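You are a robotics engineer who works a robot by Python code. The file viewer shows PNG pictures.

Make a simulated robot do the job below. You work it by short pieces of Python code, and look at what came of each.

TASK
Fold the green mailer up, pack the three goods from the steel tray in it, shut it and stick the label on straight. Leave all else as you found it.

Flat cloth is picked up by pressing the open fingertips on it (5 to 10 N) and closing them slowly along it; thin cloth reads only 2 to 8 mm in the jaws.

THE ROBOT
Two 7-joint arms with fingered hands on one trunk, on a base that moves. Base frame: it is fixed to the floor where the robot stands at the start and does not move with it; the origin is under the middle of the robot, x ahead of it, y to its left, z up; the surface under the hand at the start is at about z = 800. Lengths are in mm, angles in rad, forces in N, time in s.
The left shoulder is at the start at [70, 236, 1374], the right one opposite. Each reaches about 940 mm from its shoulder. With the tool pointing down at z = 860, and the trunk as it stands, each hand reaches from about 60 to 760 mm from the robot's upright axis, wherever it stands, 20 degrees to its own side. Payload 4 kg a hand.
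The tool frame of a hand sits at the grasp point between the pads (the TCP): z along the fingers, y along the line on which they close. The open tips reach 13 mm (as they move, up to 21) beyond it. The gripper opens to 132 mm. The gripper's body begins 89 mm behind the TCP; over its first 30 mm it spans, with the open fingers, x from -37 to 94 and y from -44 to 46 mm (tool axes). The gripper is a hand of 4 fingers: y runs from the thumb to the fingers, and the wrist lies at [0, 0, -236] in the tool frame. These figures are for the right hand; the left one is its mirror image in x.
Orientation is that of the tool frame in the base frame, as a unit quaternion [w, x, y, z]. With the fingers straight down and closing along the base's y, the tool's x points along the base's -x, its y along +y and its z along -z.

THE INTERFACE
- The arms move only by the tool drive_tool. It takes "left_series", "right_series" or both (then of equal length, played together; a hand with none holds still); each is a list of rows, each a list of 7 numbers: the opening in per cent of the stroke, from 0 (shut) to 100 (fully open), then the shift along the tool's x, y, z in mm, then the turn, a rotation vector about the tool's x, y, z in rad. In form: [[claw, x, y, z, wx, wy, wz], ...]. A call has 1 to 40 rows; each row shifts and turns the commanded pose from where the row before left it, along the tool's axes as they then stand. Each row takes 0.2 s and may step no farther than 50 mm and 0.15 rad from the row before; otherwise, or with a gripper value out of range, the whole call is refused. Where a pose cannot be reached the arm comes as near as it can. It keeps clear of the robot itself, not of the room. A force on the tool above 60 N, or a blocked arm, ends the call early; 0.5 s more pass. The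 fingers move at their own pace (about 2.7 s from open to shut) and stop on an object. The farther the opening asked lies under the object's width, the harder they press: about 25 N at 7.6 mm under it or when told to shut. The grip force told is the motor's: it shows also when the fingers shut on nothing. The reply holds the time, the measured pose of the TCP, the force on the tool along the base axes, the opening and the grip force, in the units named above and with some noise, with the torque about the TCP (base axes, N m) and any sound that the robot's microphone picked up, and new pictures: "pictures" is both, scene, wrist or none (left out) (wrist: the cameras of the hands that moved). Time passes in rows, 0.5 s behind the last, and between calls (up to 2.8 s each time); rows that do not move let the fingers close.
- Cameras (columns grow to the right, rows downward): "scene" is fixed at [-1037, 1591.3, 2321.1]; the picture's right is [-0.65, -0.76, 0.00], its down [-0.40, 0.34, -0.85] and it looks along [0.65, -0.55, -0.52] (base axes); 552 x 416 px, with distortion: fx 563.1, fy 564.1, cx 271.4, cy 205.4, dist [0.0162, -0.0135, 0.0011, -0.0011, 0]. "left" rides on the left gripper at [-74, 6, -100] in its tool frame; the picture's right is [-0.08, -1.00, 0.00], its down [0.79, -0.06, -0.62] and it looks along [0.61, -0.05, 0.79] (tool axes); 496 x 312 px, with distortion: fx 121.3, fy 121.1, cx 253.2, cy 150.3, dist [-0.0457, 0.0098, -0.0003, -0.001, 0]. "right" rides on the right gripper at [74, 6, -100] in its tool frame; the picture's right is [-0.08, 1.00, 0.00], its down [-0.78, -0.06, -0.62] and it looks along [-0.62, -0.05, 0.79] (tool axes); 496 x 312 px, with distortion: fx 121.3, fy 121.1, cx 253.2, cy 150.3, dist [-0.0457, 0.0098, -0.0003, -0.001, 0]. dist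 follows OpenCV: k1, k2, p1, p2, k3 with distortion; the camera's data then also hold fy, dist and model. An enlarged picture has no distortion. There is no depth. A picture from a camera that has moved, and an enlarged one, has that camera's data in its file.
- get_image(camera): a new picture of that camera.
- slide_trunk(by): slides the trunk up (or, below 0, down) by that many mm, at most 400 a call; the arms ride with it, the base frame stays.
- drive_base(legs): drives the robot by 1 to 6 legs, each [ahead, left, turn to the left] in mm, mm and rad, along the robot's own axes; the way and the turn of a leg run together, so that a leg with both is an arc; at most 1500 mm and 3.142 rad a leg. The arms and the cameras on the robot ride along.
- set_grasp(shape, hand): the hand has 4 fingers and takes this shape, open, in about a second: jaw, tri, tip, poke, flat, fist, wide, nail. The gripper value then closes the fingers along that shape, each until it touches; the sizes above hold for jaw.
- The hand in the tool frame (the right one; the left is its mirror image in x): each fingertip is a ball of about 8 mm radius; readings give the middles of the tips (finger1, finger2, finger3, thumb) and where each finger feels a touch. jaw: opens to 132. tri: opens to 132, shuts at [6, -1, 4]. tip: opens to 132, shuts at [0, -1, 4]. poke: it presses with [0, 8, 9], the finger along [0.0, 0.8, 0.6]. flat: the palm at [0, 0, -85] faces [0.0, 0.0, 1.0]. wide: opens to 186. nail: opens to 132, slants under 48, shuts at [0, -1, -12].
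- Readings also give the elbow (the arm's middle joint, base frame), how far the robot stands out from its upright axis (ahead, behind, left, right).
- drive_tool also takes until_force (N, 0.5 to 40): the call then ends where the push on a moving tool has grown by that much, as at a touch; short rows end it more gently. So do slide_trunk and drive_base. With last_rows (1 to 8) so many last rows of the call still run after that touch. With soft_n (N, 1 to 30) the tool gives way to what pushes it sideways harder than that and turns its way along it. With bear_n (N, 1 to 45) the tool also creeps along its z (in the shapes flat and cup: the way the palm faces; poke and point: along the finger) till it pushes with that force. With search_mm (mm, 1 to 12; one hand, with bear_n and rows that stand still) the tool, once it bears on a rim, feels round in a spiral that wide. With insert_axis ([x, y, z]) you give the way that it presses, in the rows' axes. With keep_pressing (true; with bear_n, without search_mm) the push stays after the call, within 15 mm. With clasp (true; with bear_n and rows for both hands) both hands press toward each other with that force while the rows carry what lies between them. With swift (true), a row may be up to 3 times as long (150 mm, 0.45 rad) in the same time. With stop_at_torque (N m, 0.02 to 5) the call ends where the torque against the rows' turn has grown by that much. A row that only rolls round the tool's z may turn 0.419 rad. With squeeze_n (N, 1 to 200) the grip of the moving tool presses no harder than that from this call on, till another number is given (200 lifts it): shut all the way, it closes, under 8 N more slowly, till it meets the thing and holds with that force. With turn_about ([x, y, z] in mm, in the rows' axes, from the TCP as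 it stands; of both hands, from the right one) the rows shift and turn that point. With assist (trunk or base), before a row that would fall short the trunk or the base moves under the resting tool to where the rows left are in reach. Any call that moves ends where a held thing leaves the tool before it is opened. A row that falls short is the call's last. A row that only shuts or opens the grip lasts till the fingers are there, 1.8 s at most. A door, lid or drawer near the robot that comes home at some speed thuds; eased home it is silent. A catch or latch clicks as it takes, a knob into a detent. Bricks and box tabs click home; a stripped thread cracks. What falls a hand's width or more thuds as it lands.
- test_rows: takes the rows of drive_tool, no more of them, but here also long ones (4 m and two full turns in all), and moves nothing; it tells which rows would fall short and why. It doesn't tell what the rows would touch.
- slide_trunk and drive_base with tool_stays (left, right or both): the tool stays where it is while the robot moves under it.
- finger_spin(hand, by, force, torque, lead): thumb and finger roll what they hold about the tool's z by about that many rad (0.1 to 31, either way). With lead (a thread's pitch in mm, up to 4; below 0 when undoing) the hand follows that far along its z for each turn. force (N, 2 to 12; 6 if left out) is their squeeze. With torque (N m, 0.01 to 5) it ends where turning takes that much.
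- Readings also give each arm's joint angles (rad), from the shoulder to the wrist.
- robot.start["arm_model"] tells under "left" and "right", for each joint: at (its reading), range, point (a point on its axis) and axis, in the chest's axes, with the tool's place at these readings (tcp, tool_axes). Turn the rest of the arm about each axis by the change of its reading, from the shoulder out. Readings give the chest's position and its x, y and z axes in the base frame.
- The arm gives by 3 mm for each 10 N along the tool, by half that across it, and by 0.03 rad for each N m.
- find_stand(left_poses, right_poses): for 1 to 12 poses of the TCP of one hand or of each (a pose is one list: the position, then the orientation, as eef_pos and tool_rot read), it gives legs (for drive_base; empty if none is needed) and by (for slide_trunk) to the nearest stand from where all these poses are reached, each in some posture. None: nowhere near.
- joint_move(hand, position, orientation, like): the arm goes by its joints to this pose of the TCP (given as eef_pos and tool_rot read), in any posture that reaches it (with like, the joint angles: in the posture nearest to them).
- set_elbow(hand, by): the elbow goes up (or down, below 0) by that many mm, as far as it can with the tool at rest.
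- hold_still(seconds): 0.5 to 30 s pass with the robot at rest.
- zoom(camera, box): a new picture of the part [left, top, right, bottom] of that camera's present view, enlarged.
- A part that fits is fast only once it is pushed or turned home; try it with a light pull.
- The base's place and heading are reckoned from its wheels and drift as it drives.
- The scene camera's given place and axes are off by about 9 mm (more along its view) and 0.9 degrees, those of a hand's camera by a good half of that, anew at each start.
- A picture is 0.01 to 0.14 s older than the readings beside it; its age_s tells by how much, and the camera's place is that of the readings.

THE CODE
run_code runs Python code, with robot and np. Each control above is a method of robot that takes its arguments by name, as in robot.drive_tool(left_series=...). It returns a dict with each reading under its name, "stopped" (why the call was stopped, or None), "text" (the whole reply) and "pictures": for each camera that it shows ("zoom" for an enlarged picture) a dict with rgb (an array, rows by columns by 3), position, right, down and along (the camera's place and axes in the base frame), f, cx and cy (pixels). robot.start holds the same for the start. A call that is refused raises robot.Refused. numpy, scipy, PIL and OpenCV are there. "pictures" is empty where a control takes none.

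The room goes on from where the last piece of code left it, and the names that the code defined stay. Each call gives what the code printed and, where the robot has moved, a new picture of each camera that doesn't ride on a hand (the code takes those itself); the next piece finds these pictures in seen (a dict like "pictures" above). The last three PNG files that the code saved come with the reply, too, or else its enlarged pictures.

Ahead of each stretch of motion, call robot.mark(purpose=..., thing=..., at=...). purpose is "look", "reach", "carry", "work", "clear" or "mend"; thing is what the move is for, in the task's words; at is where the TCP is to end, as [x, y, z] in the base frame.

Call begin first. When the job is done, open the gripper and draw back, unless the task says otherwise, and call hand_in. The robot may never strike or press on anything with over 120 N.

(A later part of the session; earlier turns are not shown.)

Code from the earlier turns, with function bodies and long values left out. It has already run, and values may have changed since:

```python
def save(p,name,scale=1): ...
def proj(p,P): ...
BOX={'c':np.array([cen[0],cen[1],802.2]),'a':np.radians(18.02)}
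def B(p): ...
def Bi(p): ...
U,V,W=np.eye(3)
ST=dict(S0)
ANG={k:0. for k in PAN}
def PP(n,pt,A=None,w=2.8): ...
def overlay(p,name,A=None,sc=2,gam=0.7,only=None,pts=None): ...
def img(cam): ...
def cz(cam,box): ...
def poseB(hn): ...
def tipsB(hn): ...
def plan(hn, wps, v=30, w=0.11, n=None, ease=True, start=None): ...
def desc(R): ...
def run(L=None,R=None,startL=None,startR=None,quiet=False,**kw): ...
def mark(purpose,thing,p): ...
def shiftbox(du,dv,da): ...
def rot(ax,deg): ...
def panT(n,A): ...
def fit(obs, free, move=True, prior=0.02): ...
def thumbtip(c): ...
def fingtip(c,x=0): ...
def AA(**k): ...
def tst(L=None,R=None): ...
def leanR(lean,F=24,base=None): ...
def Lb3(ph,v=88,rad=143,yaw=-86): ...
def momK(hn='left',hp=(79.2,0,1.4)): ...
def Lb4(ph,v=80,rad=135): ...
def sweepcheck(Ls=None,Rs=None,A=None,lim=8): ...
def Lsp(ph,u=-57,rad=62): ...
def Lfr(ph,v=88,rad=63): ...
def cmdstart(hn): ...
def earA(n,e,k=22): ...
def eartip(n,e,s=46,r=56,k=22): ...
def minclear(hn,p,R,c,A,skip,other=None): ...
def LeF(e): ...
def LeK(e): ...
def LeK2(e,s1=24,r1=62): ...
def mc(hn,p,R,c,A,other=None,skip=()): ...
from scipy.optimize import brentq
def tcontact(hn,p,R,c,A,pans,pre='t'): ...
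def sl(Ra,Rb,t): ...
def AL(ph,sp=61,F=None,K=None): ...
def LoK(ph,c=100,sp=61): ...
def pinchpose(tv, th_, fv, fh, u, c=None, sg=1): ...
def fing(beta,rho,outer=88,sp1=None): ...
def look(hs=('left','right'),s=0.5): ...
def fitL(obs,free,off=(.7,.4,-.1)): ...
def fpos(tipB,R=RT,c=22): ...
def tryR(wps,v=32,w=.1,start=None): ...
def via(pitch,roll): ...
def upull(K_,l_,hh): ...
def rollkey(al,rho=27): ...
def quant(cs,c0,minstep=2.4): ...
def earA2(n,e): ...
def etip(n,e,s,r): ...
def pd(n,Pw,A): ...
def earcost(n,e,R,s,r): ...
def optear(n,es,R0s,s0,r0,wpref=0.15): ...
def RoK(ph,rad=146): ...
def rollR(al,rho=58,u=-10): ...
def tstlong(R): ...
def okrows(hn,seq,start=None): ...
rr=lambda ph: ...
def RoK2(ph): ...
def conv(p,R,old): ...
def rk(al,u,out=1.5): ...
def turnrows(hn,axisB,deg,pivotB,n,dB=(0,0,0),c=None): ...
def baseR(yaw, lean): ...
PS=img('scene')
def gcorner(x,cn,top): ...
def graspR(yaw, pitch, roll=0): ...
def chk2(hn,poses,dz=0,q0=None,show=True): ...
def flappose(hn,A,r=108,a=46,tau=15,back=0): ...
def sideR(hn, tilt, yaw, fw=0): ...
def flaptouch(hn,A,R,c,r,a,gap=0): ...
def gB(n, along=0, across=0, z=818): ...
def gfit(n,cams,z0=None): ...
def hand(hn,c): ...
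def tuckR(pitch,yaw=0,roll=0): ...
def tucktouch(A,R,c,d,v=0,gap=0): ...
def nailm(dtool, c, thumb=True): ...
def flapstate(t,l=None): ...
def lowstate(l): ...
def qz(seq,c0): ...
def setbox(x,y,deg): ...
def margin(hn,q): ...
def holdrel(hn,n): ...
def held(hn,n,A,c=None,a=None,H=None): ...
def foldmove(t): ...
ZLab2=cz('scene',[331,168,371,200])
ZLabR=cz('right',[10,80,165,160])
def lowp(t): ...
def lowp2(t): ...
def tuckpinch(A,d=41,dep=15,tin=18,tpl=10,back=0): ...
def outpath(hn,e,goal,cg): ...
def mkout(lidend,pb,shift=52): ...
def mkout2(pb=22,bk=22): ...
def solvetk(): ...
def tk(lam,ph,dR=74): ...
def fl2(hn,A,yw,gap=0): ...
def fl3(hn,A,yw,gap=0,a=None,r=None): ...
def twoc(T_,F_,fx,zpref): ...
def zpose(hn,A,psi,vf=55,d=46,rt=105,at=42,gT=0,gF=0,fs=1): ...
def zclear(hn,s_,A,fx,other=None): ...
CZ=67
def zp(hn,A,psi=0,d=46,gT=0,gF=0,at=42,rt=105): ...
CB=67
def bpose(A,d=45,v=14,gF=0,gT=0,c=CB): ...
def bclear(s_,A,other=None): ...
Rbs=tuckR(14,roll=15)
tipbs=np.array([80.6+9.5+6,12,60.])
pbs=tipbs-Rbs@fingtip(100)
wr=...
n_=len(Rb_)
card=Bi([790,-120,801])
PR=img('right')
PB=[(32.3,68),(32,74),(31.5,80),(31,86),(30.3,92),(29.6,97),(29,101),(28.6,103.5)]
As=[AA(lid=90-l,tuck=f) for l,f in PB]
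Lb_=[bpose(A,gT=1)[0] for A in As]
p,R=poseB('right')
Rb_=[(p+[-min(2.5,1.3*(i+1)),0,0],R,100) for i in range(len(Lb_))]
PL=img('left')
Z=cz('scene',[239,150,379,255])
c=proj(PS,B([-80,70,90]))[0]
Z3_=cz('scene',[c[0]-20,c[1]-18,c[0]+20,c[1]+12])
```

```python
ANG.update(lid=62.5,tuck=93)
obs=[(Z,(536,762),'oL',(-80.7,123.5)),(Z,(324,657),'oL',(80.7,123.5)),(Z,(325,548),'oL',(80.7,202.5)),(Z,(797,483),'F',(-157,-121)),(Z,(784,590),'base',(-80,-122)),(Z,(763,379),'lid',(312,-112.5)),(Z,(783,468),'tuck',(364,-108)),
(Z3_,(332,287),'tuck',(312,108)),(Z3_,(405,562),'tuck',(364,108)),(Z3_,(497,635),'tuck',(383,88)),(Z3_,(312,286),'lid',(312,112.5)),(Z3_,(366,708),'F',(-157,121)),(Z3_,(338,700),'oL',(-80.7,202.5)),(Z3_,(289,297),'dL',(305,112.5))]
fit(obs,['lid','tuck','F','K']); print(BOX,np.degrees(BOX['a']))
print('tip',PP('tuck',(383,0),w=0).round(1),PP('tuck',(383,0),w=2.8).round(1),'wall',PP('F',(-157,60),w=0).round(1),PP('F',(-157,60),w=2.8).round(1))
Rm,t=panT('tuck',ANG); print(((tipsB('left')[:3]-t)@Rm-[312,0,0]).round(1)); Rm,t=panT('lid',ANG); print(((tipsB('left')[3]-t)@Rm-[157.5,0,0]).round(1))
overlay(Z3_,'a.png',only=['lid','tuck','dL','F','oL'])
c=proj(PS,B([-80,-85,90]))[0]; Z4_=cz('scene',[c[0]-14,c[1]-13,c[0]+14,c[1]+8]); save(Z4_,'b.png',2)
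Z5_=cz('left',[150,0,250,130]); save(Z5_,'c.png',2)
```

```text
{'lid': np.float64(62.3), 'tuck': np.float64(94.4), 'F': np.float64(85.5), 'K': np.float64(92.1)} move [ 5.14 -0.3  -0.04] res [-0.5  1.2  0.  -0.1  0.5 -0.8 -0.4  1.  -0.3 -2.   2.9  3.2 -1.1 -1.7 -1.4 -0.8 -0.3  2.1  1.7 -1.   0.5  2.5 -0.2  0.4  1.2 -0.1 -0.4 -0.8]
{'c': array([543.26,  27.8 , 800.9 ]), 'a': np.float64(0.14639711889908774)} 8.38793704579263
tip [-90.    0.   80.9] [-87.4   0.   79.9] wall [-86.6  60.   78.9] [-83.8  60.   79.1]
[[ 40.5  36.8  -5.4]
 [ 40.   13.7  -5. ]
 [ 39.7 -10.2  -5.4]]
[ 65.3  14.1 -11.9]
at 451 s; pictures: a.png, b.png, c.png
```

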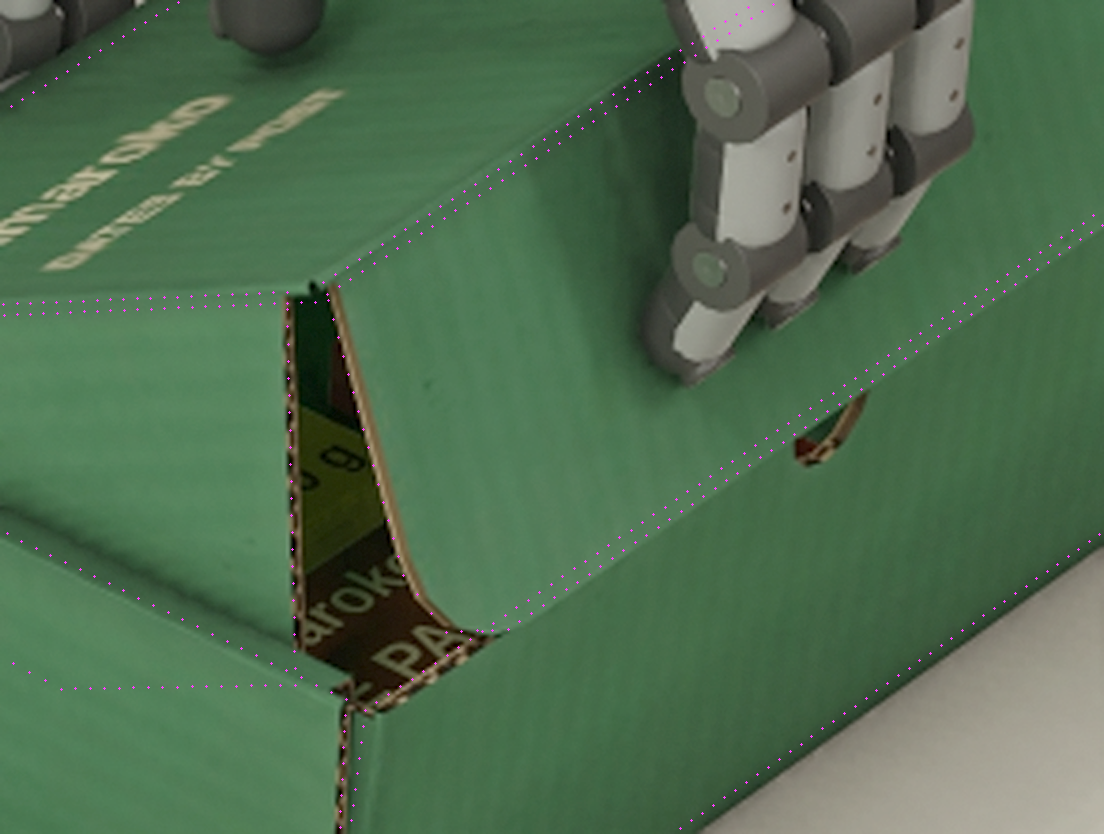

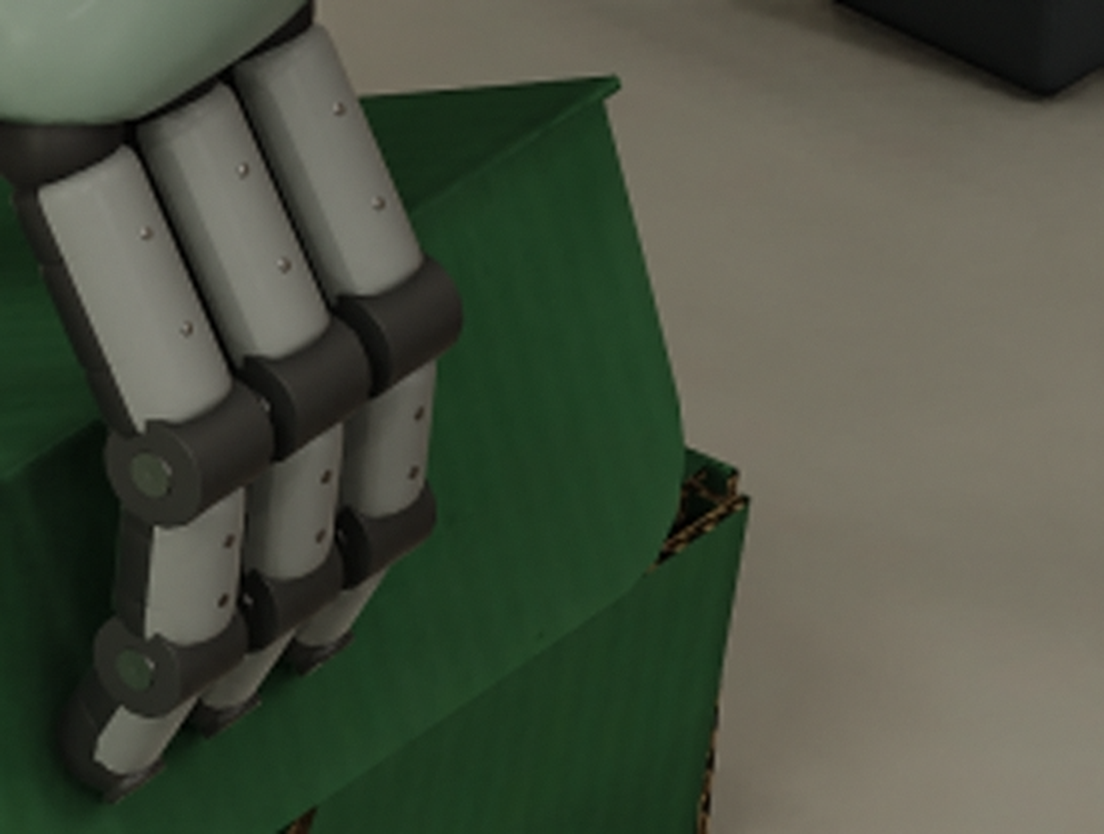

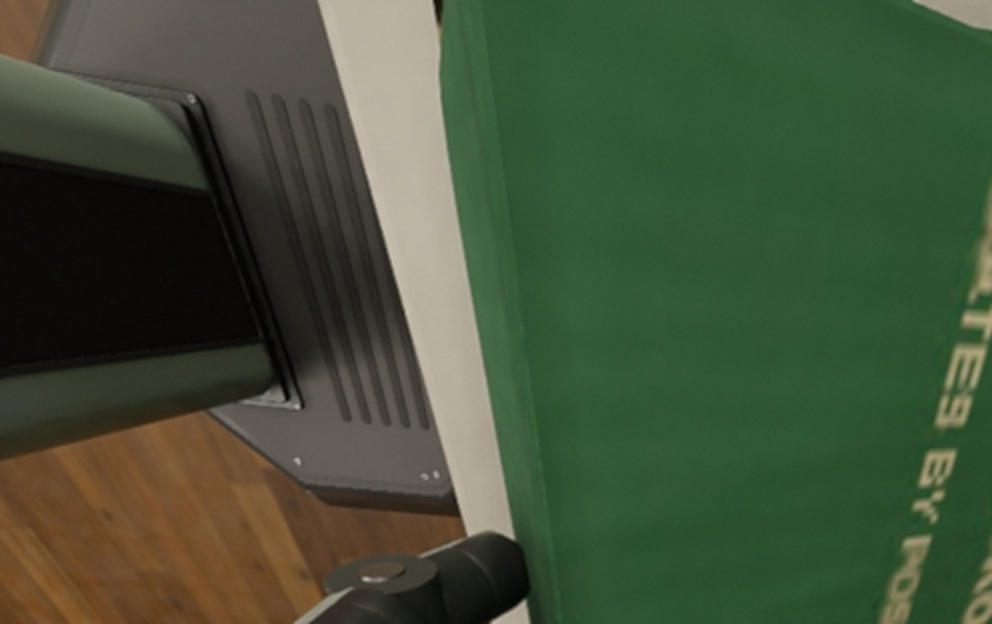

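```python
Rm,t=panT('tuck',ANG); fcen=((tipsB('left')[:3]-t)@Rm).mean(0); p0,R0_=poseB('left'); floc=np.array(ST['left_fingertips'])[:3].mean(0); KK=ANG['K']
def bp2(lam,ph,pitch=0):
    A=AA(lid=180-KK-lam,tuck=ph); Rm,t=panT('tuck',A); R=rot(V,-pitch)@R0_; return (Rm@fcen+t-R@floc,R,CB),A
def thumbgap(s_,A): Rm,t=panT('lid',A); q=(s_[0]+s_[1]@thumbtip(CB)-t)@Rm; return round(q[0]-157.5),round(-q[2]-9,1)
PB=[(26.8,94.2,.5),(28,95.5,1),(28.7,99,2),(28.7,103,3),(28.3,106,4)]
SB=[bp2(*a) for a in PB]
for s_,A in SB: print((s_[0]-p0).round(1),thumbgap(s_,A),PP('tuck',(383,0),A,w=0).round(1))
r=run(L=[s_ for s_,A in SB]); ANG.update(SB[-1][1]); print(tipsB('right').round(1),tipsB('left').round(1))
Z=cz('scene',[239,150,379,255]); overlay(Z,'b.png',only=['lid','tuck','dL','F','oL'])
c=proj(PS,B([-80,70,90]))[0]; Z3_=cz('scene',[c[0]-20,c[1]-18,c[0]+20,c[1]+12]); overlay(Z3_,'c.png',only=['lid','tuck','dL','F','oL'])
```

```text
[ 0.5 -0.   3.7] (68, np.float64(3.9)) [-90.1   0.   84.3]
[ 2. -0.  7.] (69, np.float64(6.5)) [-88.5   0.   87.1]
[ 4.4 -0.   8.5] (68, np.float64(9.0)) [-84.4   0.   87.5]
[ 6.8 -0.   8.1] (66, np.float64(10.6)) [-79.7   0.   85.9]
[ 8.3 -0.   7.1] (65, np.float64(11.7)) [-76.2   0.   83.8]
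t 452.5 stopped None
  left [-24.2  12.6 127.4] z[ 0.13  0.   -0.99] y[-0.99  0.   -0.13] F [-4.1 -2.2  2.8] T [-0.03  0.17  0.08] open 88.0 q [ 1.33  0.06 -2.    1.59 -1.13 -0.38 -0.01]
  right [158.2  11.2  84.1] z[ 0.24  0.25 -0.94] y[-0.97  0.   -0.24] F [4.  0.5 0.9] T [ 0.03  0.04 -0.06] open 131.9 q [ 1.    0.3  -1.49  1.09 -0.84 -0.35 -1.08]
   left_touch : [[-22.6, 45.3, 7.0], [0.5, 45.9, 7.0], [22.8, 45.4, 6.5], None]
   right_touch : [None, None, [-22.5, 79.1, -8.0], None]
   left joints allow a turn about the tool's z of : [3.316, -3.142]
[[ 89.5  -9.5  55.4]
 [ 88.2  13.3  61.4]
 [ 88.1  35.1  66.2]
 [232.1  11.9  98.3]] [[-75.3  36.2 115.8]
 [-74.9  13.1 116.1]
 [-75.3 -10.8 116.6]
 [ 31.   12.9 131.7]]
at 453 s; pictures: scene, b.png, c.png
```

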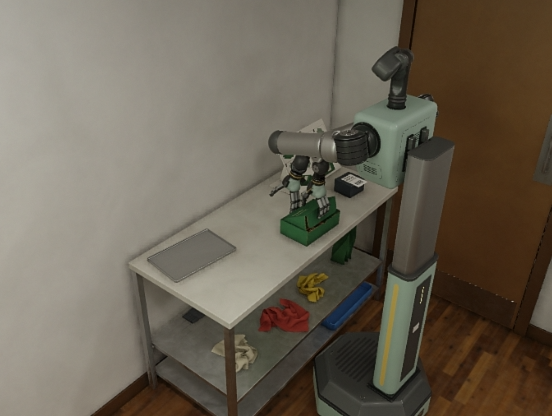

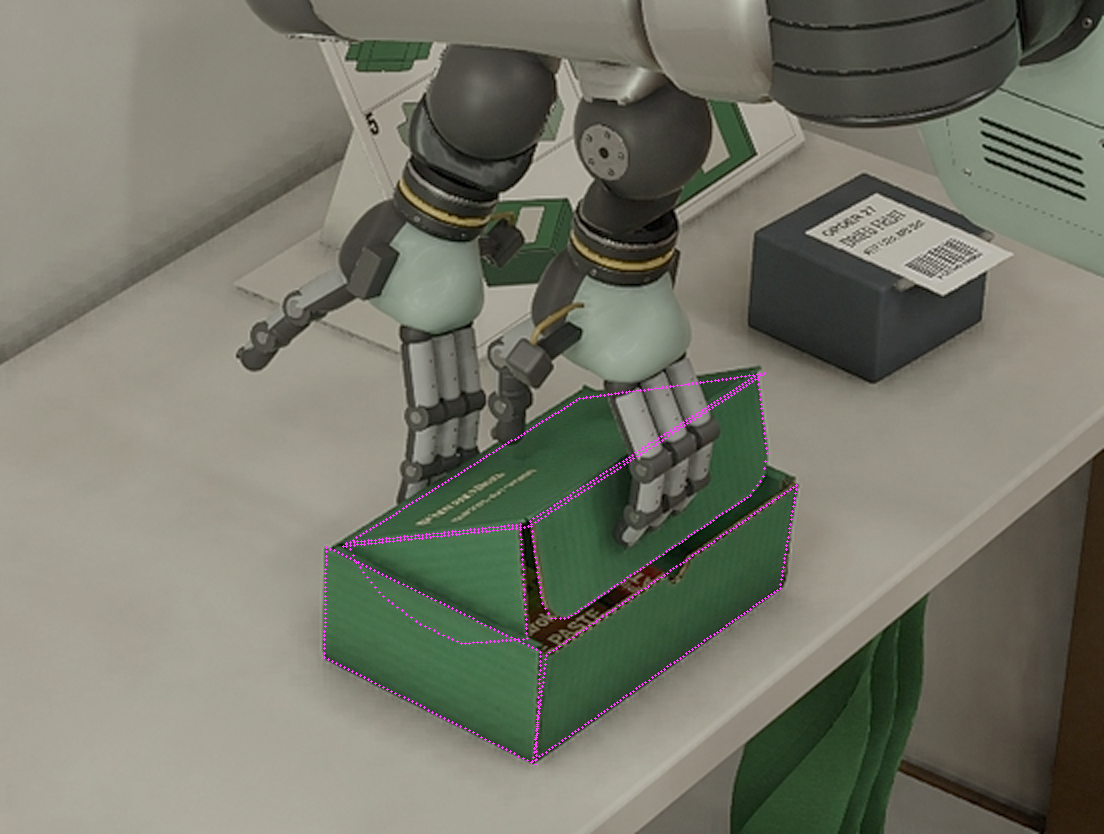

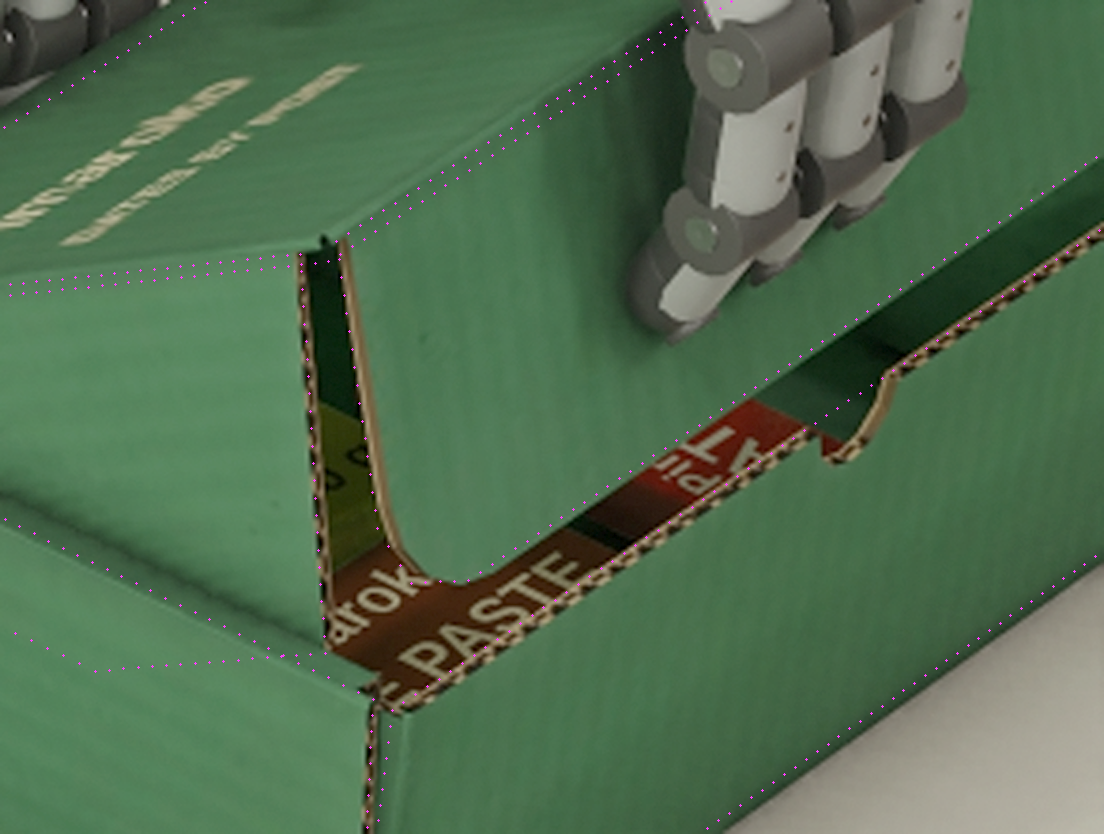

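```python
SB=[]
for lam,ph,g in [(27,106,8),(25,106,4),(23,105,1),(21,103.5,0),(19.7,102,0)]:
    pt=brentq(lambda p_:-(((bp2(lam,ph,p_)[0][0]+bp2(lam,ph,p_)[0][1]@thumbtip(CB))-panT('lid',bp2(lam,ph)[1])[1])@panT('lid',bp2(lam,ph)[1])[0])[2]-9-g,-20,30)
    SB.append(bp2(lam,ph,pt)); s_,A=SB[-1]; print(round(pt,1),s_[0].round(1),thumbgap(s_,A),PP('tuck',(383,0),A,w=0).round(1),bclear(s_,A))
r=run(L=[s_ for s_,A in SB],until_force=8); ANG.update(SB[-1][1]); print(tipsB('left').round(1))
Z=cz('scene',[239,150,379,255]); overlay(Z,'b.png',only=['lid','tuck','dL','F','oL'])
c=proj(PS,B([-80,70,90]))[0]; Z3_=cz('scene',[c[0]-20,c[1]-18,c[0]+20,c[1]+12]); save(Z3_,'c.png',2)
```

```text
2.9 [-24.3  13.5 122.1] (62, np.float64(8.0)) [-76.2   0.   80.4] (6.0, ('tuck', np.str_('f1')))
2.3 [-25.2  13.5 116.2] (59, np.float64(4.0)) [-76.1   0.   75. ] (4.9, ('tuck', np.str_('f1')))
2.5 [-26.8  13.5 111.2] (58, np.float64(1.0)) [-77.1   0.   69.9] (4.6, ('tuck', np.str_('f1')))
3.9 [-28.7  13.5 107.4] (59, np.float64(-0.0)) [-78.5   0.   64.8] (5.0, ('tuck', np.str_('f1')))
5.2 [-30.4  13.5 105.3] (60, np.float64(-0.0)) [-80.    0.   61.6] (5.3, ('F', np.str_('ftip')))
t 454.0 stopped None
  left [-28.6  15.2 105.2] z[ 0.15  0.01 -0.99] y[-0.99 -0.01 -0.15] F [-4.  -2.6  2.2] T [-0.07  0.13  0.05] open 88.2 q [ 1.29  0.04 -2.03  1.56 -1.1  -0.43 -0.01]
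  right [158.6  11.3  84.1] z[ 0.24  0.26 -0.94] y[-0.97  0.01 -0.25] F [ 3.7 -0.4  0.4] T [-0.01 -0.03 -0.07] open 131.9 q [ 1.    0.3  -1.49  1.09 -0.84 -0.35 -1.08]
   left_touch : [[-23.5, 45.2, 6.6], [-0.3, 44.7, 7.3], [22.2, 46.1, 7.4], None]
   right_touch : [None, None, [-25.9, 81.4, -0.7], None]
   left joints allow a turn about the tool's z of : [3.316, -3.316]
[[-79.8  38.1  92.3]
 [-79.   15.   92.5]
 [-79.   -8.9  92.9]
 [ 26.4  16.4 111. ]]
at 454 s; pictures: scene, b.png, c.png
```

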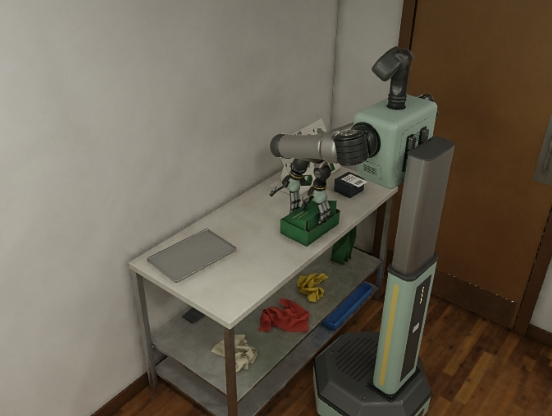

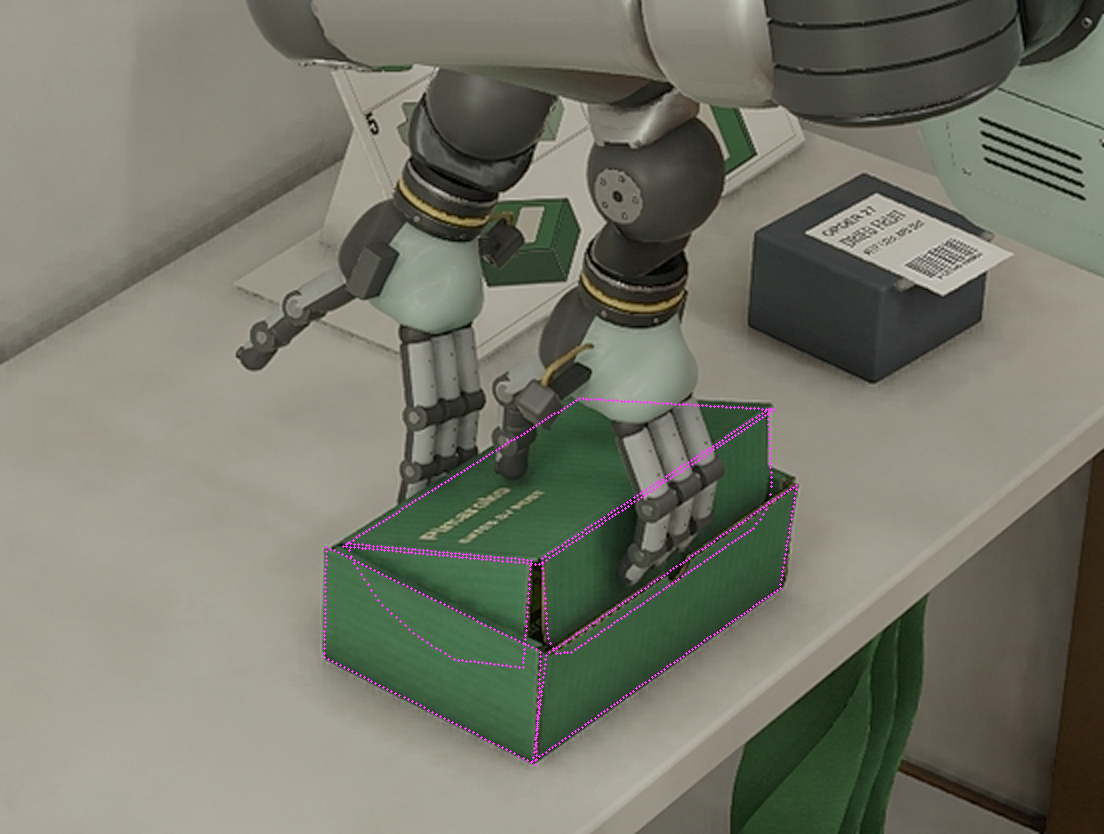

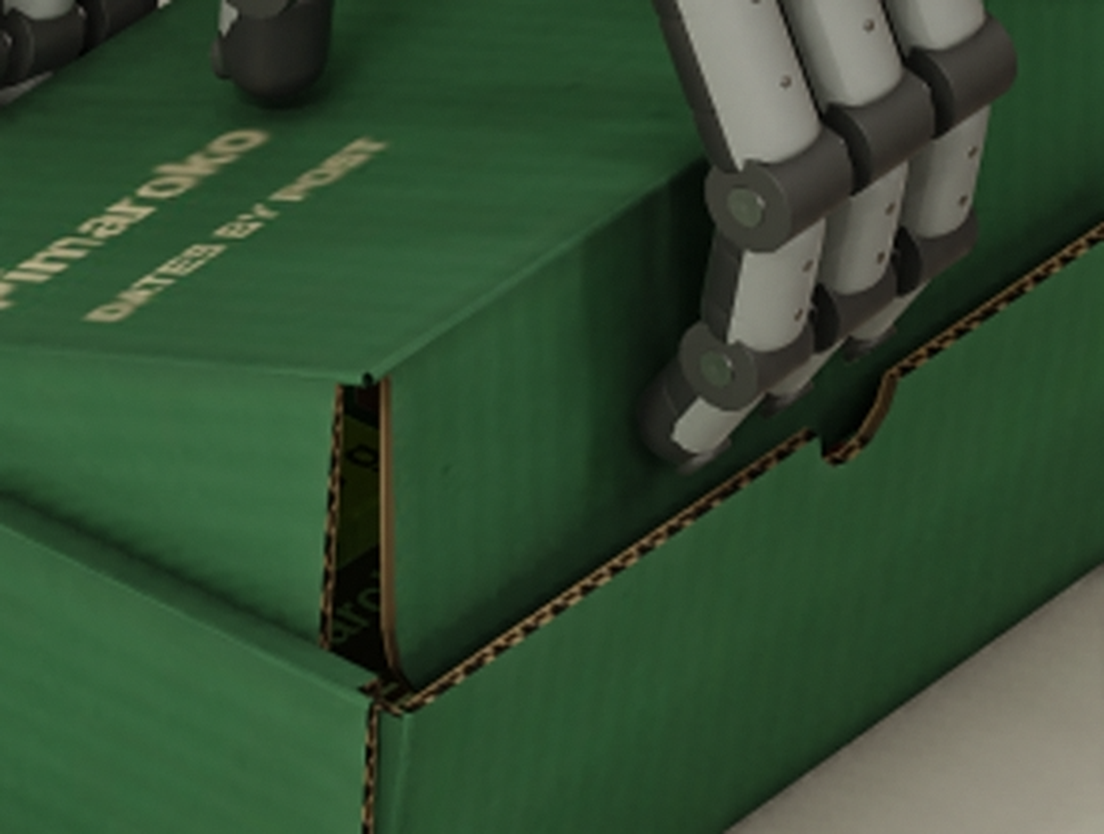

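```python
p0,R0_=poseB('left'); ANG.update(K=91,lid=69.3)
def thpose(lam,rt,pitch,gap=0):
    A=AA(lid=180-ANG['K']-lam,tuck=np.interp(lam,[0,20],[86,100])); R=tuckR(pitch); return (PP('lid',(157.5+rt,14),A,w=-9-gap)-R@thumbtip(CB),R,CB),A
SB=[thpose(*a) for a in [(19.7,64,8.5,0),(19.7,69,8,0),(19.2,73,5,0),(17,76,1.5,0),(14,77,-2,0),(11,77,-5,0),(8,77,-7.5,0),(6,77,-9,0)]]
for s_,A in SB: print(s_[0].round(1),(s_[0]+s_[1]@fingtip(CB)).round(),mc('left',*s_,A,other=(*poseB('right'),100),skip=[('lid','ttip'),('lid','t0')]))
print(tst(L=[s_ for s_,A in SB]))
mark('work','lid of the green mailer',[-10,14,95])
r=run(L=[s_ for s_,A in SB],startL=cmdstart('left'),until_force=14); ANG.update(SB[-1][1]); print(tipsB('left').round(1))
Z=cz('scene',[239,150,379,255]); overlay(Z,'b.png',only=['lid','F','oL'])
PL=img('left'); overlay(PL,'a.png',only=['lid','F','oL','sL'])
```

```text
[-32.6  14.  106.8] [-83.  14.  94.] (-0.7, ('tuck', np.str_('ftip')))
[-37.3  14.  108.9] [-88.  14.  97.] (4.5, ('tuck', np.str_('ftip')))
[-41.5  14.  112.5] [-93.  14. 103.] (10.1, ('tuck', np.str_('ftip')))
[-45.6  14.  114.1] [-98.  14. 108.] (14.8, ('tuck', np.str_('ftip')))
[-47.9  14.  114. ] [-100.   14.  111.] (17.1, ('tuck', np.str_('ftip')))
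[-49.  14. 113.] [-101.   14.  113.] (17.9, ('tuck', np.str_('ftip')))
[-49.7  14.  111.4] [-102.   14.  113.] (19.7, ('tuck', np.str_('ftip')))
[-50.1  14.  110.1] [-102.   14.  113.] (21.9, ('lid', np.str_('t1')))
every row is in reach
t 456.2 stopped None
  left [-48.   13.  113.6] z[-0.14 -0.   -0.99] y[-0.99  0.01  0.14] F [3.3 1.3 5.8] T [-0.02 -0.45  0.04] open 88.6 q [ 1.28  0.04 -1.95  1.41 -1.16 -0.09 -0.17]
  right [157.7  11.2  85.3] z[ 0.24  0.26 -0.94] y[-0.97  0.   -0.24] F [0. 0. 0.] T [-0.   -0.03  0.01] open 131.9 q [ 1.    0.3  -1.49  1.1  -0.84 -0.35 -1.08]
   left_touch : [None, None, None, [-0.7, -61.5, 12.4]]
   left joints allow a turn about the tool's z of : [3.142, -3.316]
[[-100.2   37.   115.8]
 [ -99.8   13.9  116.2]
 [-100.2  -10.   116.8]
 [   7.2   12.2  102.7]]
at 456 s; pictures: scene, b.png, a.png
```

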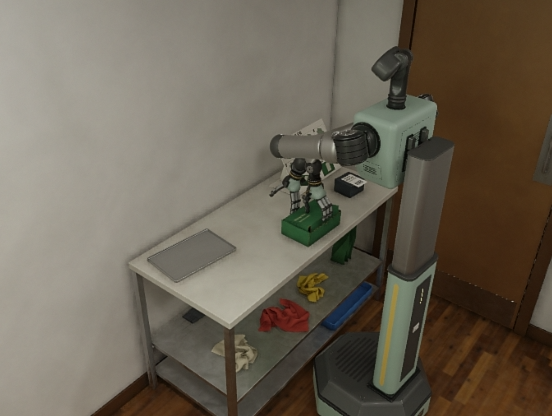

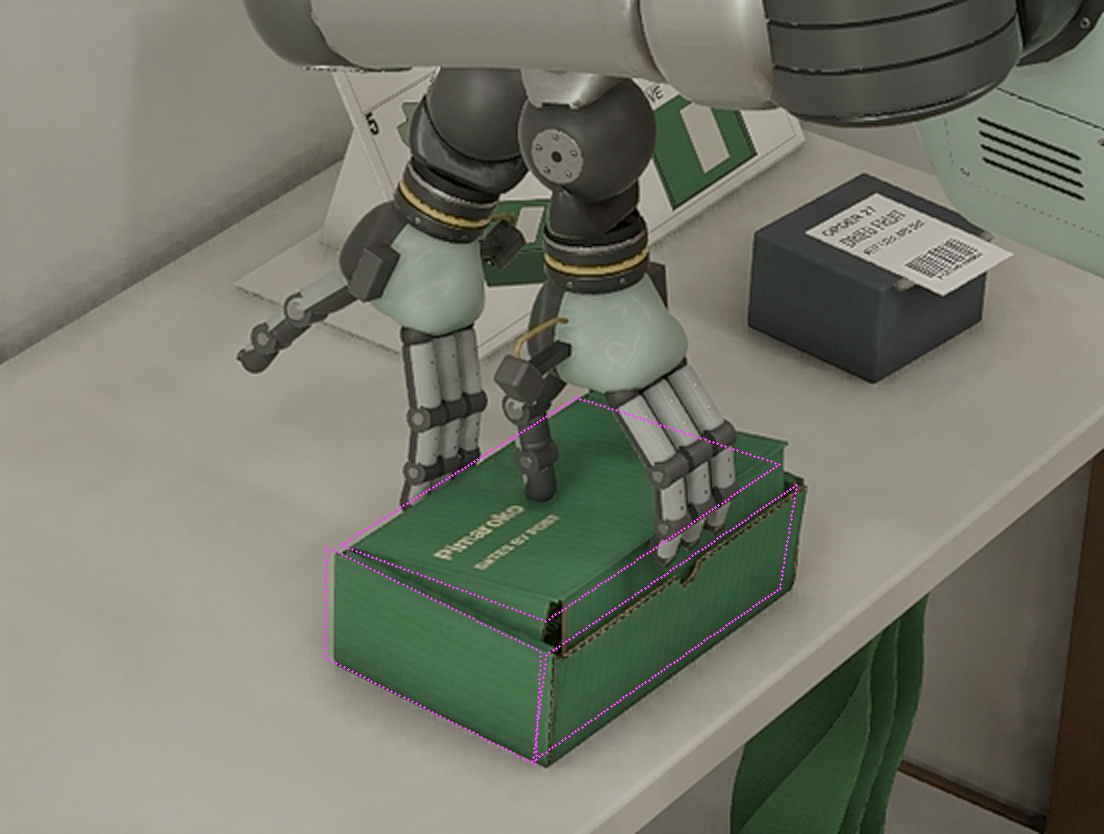

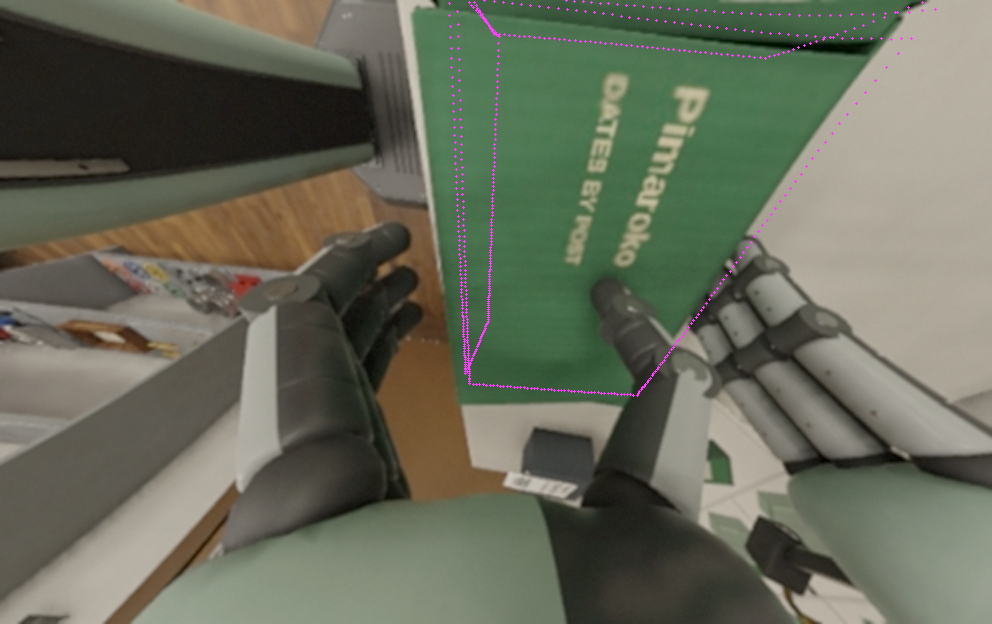

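```python
shiftbox(-6,0,0); ANG.update(K=90,lid=79,tuck=92)
p0,R0_=poseB('left'); Rf_=tuckR(-5)
def fp(u,hh,R=Rf_): return (np.array([u,12,hh])-R@fingtip(CB),R,CB)
seq=plan('left',[(p0+[3,0,9],R0_,CB),fp(-80,128),fp(-60,125),fp(-58,119)],v=14,start=cmdstart('left'))
sweepcheck(Ls=seq,lim=3)
r=run(L=seq,startL=cmdstart('left'),quiet=True); print(r['stopped'],ST['left_wrist_force'])
dn=[fp(-58-2*min(1,i/4),hh) for i,hh in enumerate([114,109,104,99,95,92,89.5,87.5])]
r=run(L=dn,until_force=10); print(tipsB('left').round(1)); ANG.update(lid=90,tuck=88)
Z=cz('scene',[239,150,379,255]); overlay(Z,'b.png',only=['lid','F','oL'])
c=proj(PS,B([-50,70,80]))[0]; Z3_=cz('scene',[c[0]-24,c[1]-18,c[0]+24,c[1]+18]); save(Z3_,'c.png',2)
```

```text
0 left [-42.  13. 117.] lid/ttip:1.2
5 left [ -6.  12. 119.] lid/ftip:2.5
None [-0.5, -0.4, 0.3]
t 459.8 stopped stopped in row 8 (left hand): the force on the tool changed by as much as was asked; the commanded pose now lies on the row's line, as far along as the tool got
  left [-4.5 11.5 99.2] z[-0.08 -0.   -1.  ] y[-1.   -0.    0.08] F [-0.4 -0.5  0.8] T [0.   0.02 0.  ] open 88.2 q [ 1.28  0.01 -1.99  1.29 -1.11 -0.09 -0.24]
  right [163.9  10.6  85.2] z[ 0.24  0.26 -0.94] y[-0.97  0.   -0.25] F [ 0.5  0.3 -0.4] T [0.01 0.02 0.01] open 131.9 q [ 1.    0.3  -1.49  1.1  -0.84 -0.35 -1.08]
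   left joints allow a turn about the tool's z of : [3.142, -3.491]
   stopped in row 8 (left hand) : the force on the tool changed by as much as was asked; the commanded pose now lies on the row's line, as far along as the tool got
[[-57.   34.8  98.3]
 [-56.4  11.7  98.6]
 [-56.6 -12.2  99.1]
 [ 50.6  11.   91.8]]
at 460 s; pictures: scene, b.png, c.png
```

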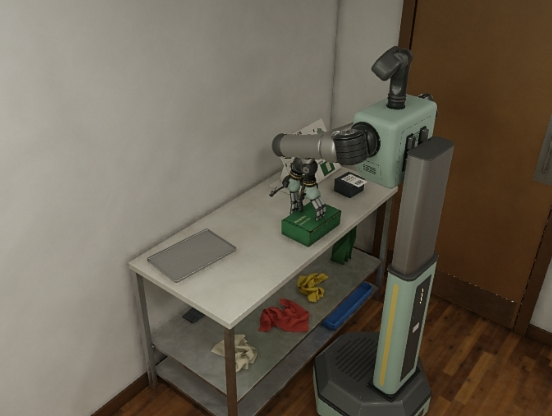

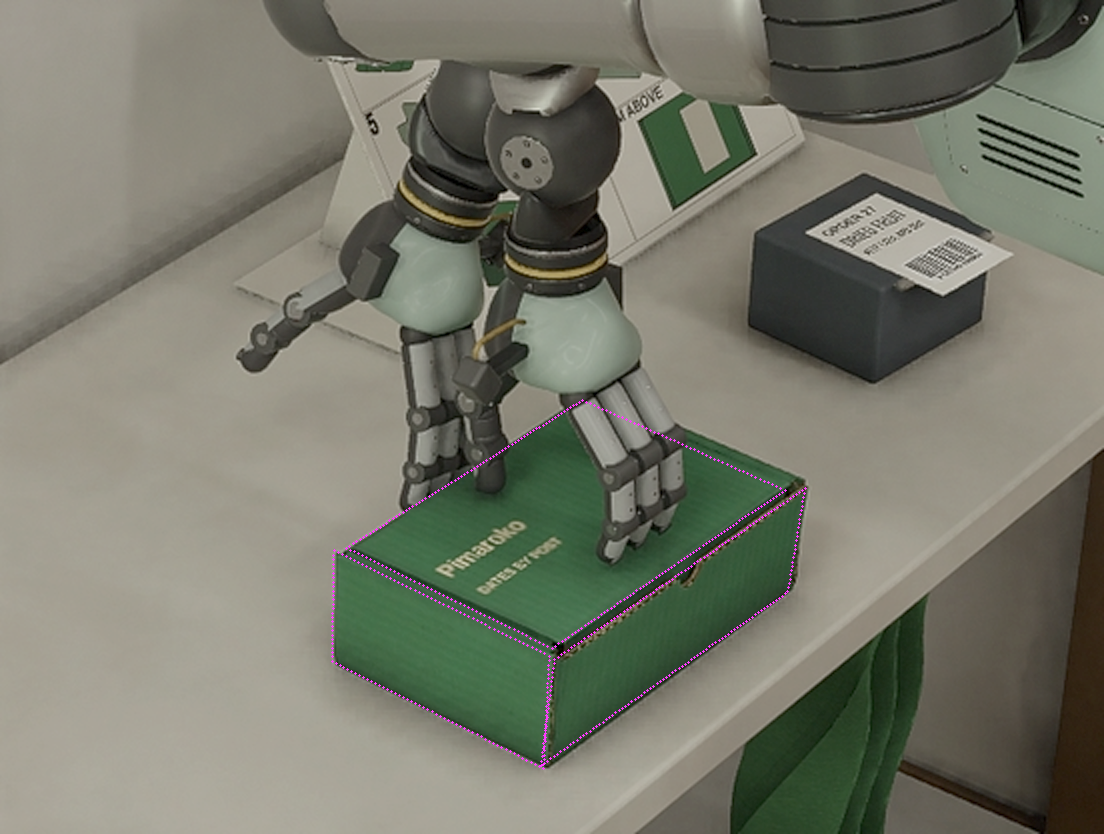

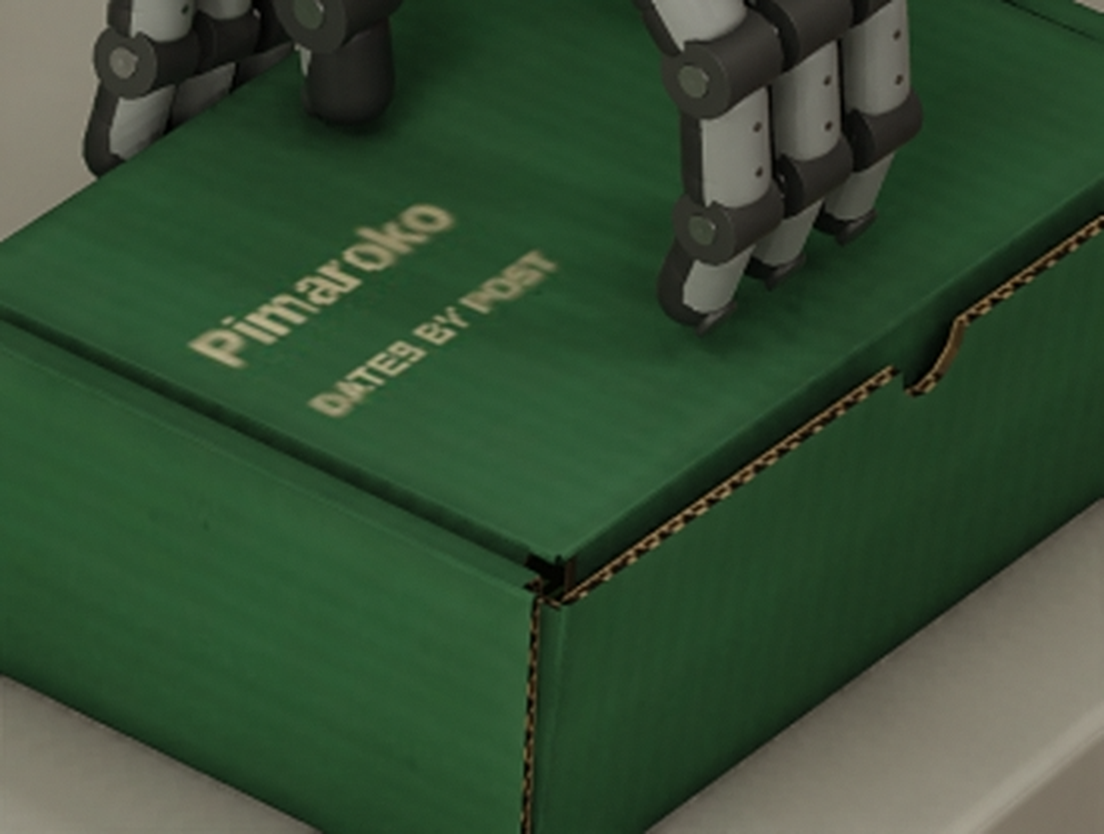

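```python
import inspect
PS=img('scene'); save(PS,'a.png',2)
ZB=cz('scene',[239,150,379,255]); save(ZB,'b.png',2)
print(ZLab2['position'],ZLab2['f'],ZLab2['cx'],ZLab2['cy'],ZLab2['rgb'].shape)
print(ZLabR['position'],ZLabR['f'],ZLabR['cx'],ZLabR['cy'],ZLabR['rgb'].shape)
save(ZLab2,'c.png',2)
```

```text
[-1037.4   1598.04  2319.78] 7347.9 -762.9 487.7 (417, 552, 3)
[ 532.28  -29.53 1078.87] 383.8 780.8 256.6 (312, 496, 3)
at 460 s; pictures: a.png, b.png, c.png
```

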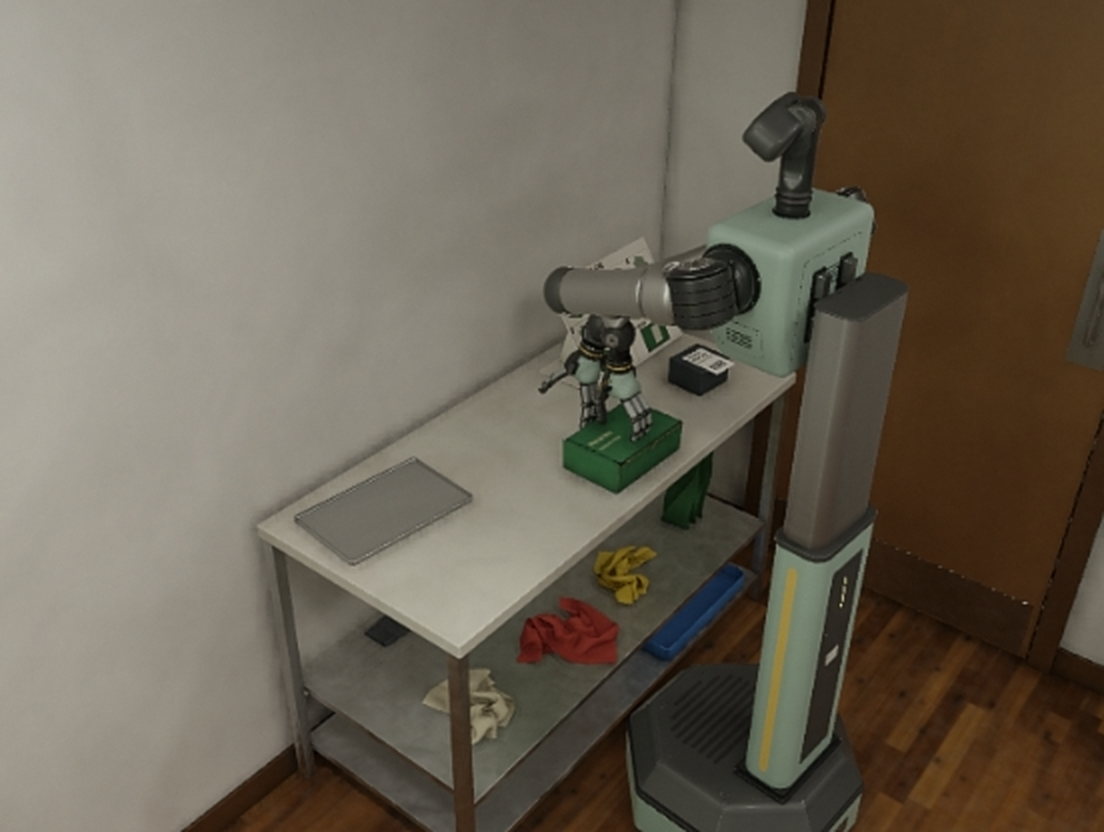

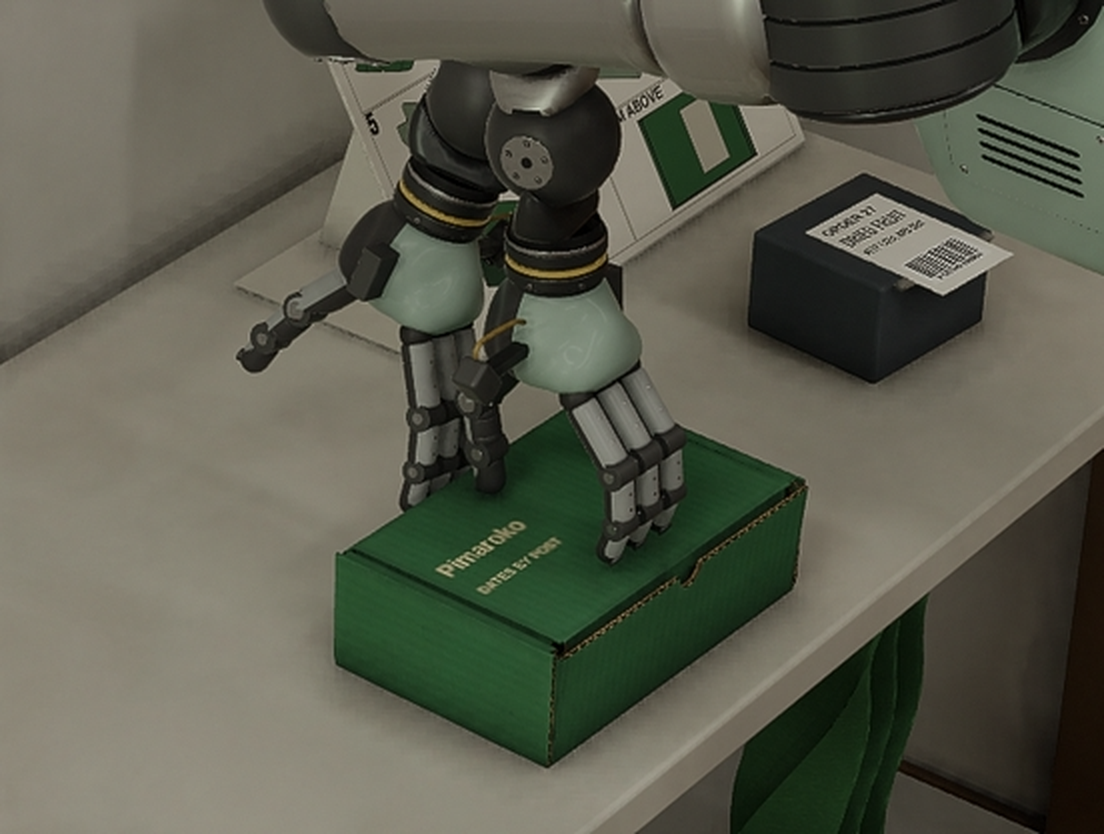

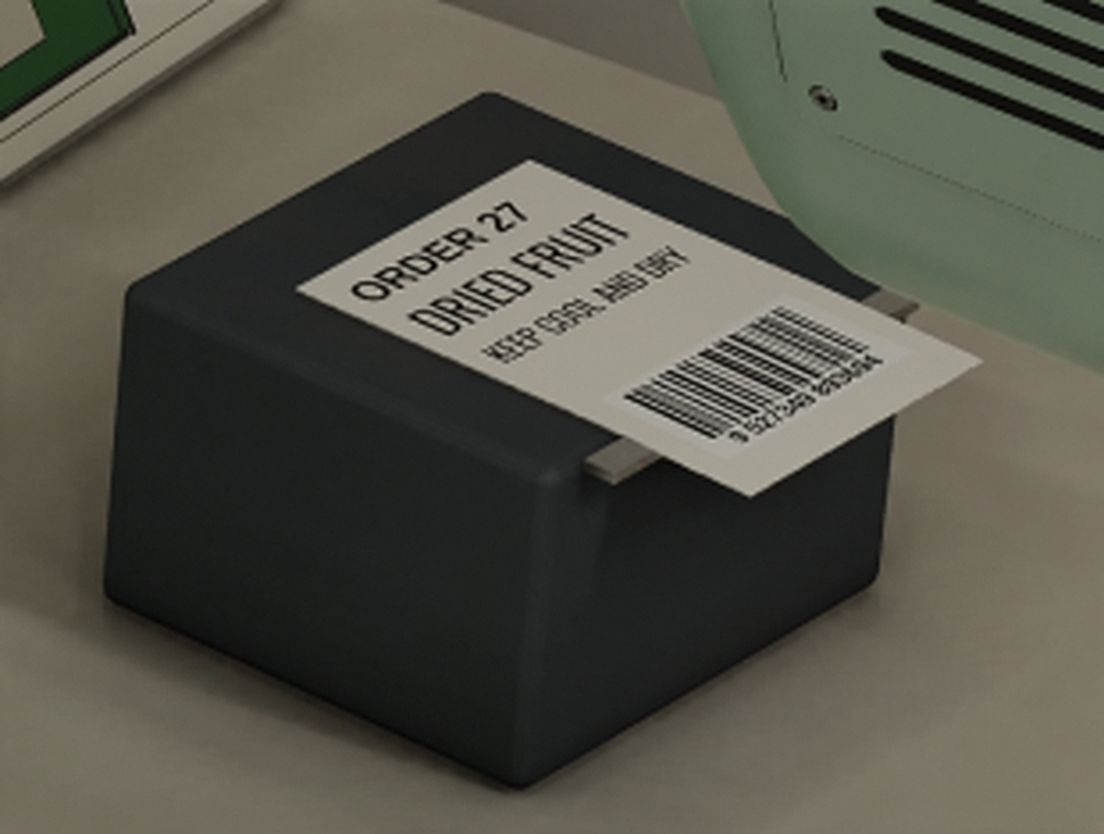

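```python
Z1=cz('scene',[277,195,347,250]); save(Z1,'a.png',2)
PL=img('left'); PR=img('right'); save(PL,'b.png',2); save(PR,'c.png',2)
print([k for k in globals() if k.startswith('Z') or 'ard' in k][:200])
```

```text
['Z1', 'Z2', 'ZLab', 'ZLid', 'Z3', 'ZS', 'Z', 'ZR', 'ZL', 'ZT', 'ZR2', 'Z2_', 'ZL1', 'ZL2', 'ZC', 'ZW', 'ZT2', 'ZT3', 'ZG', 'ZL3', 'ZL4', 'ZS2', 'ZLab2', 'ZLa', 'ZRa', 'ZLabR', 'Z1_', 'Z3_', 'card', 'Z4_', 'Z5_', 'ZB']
at 460 s; pictures: a.png, b.png, c.png
```

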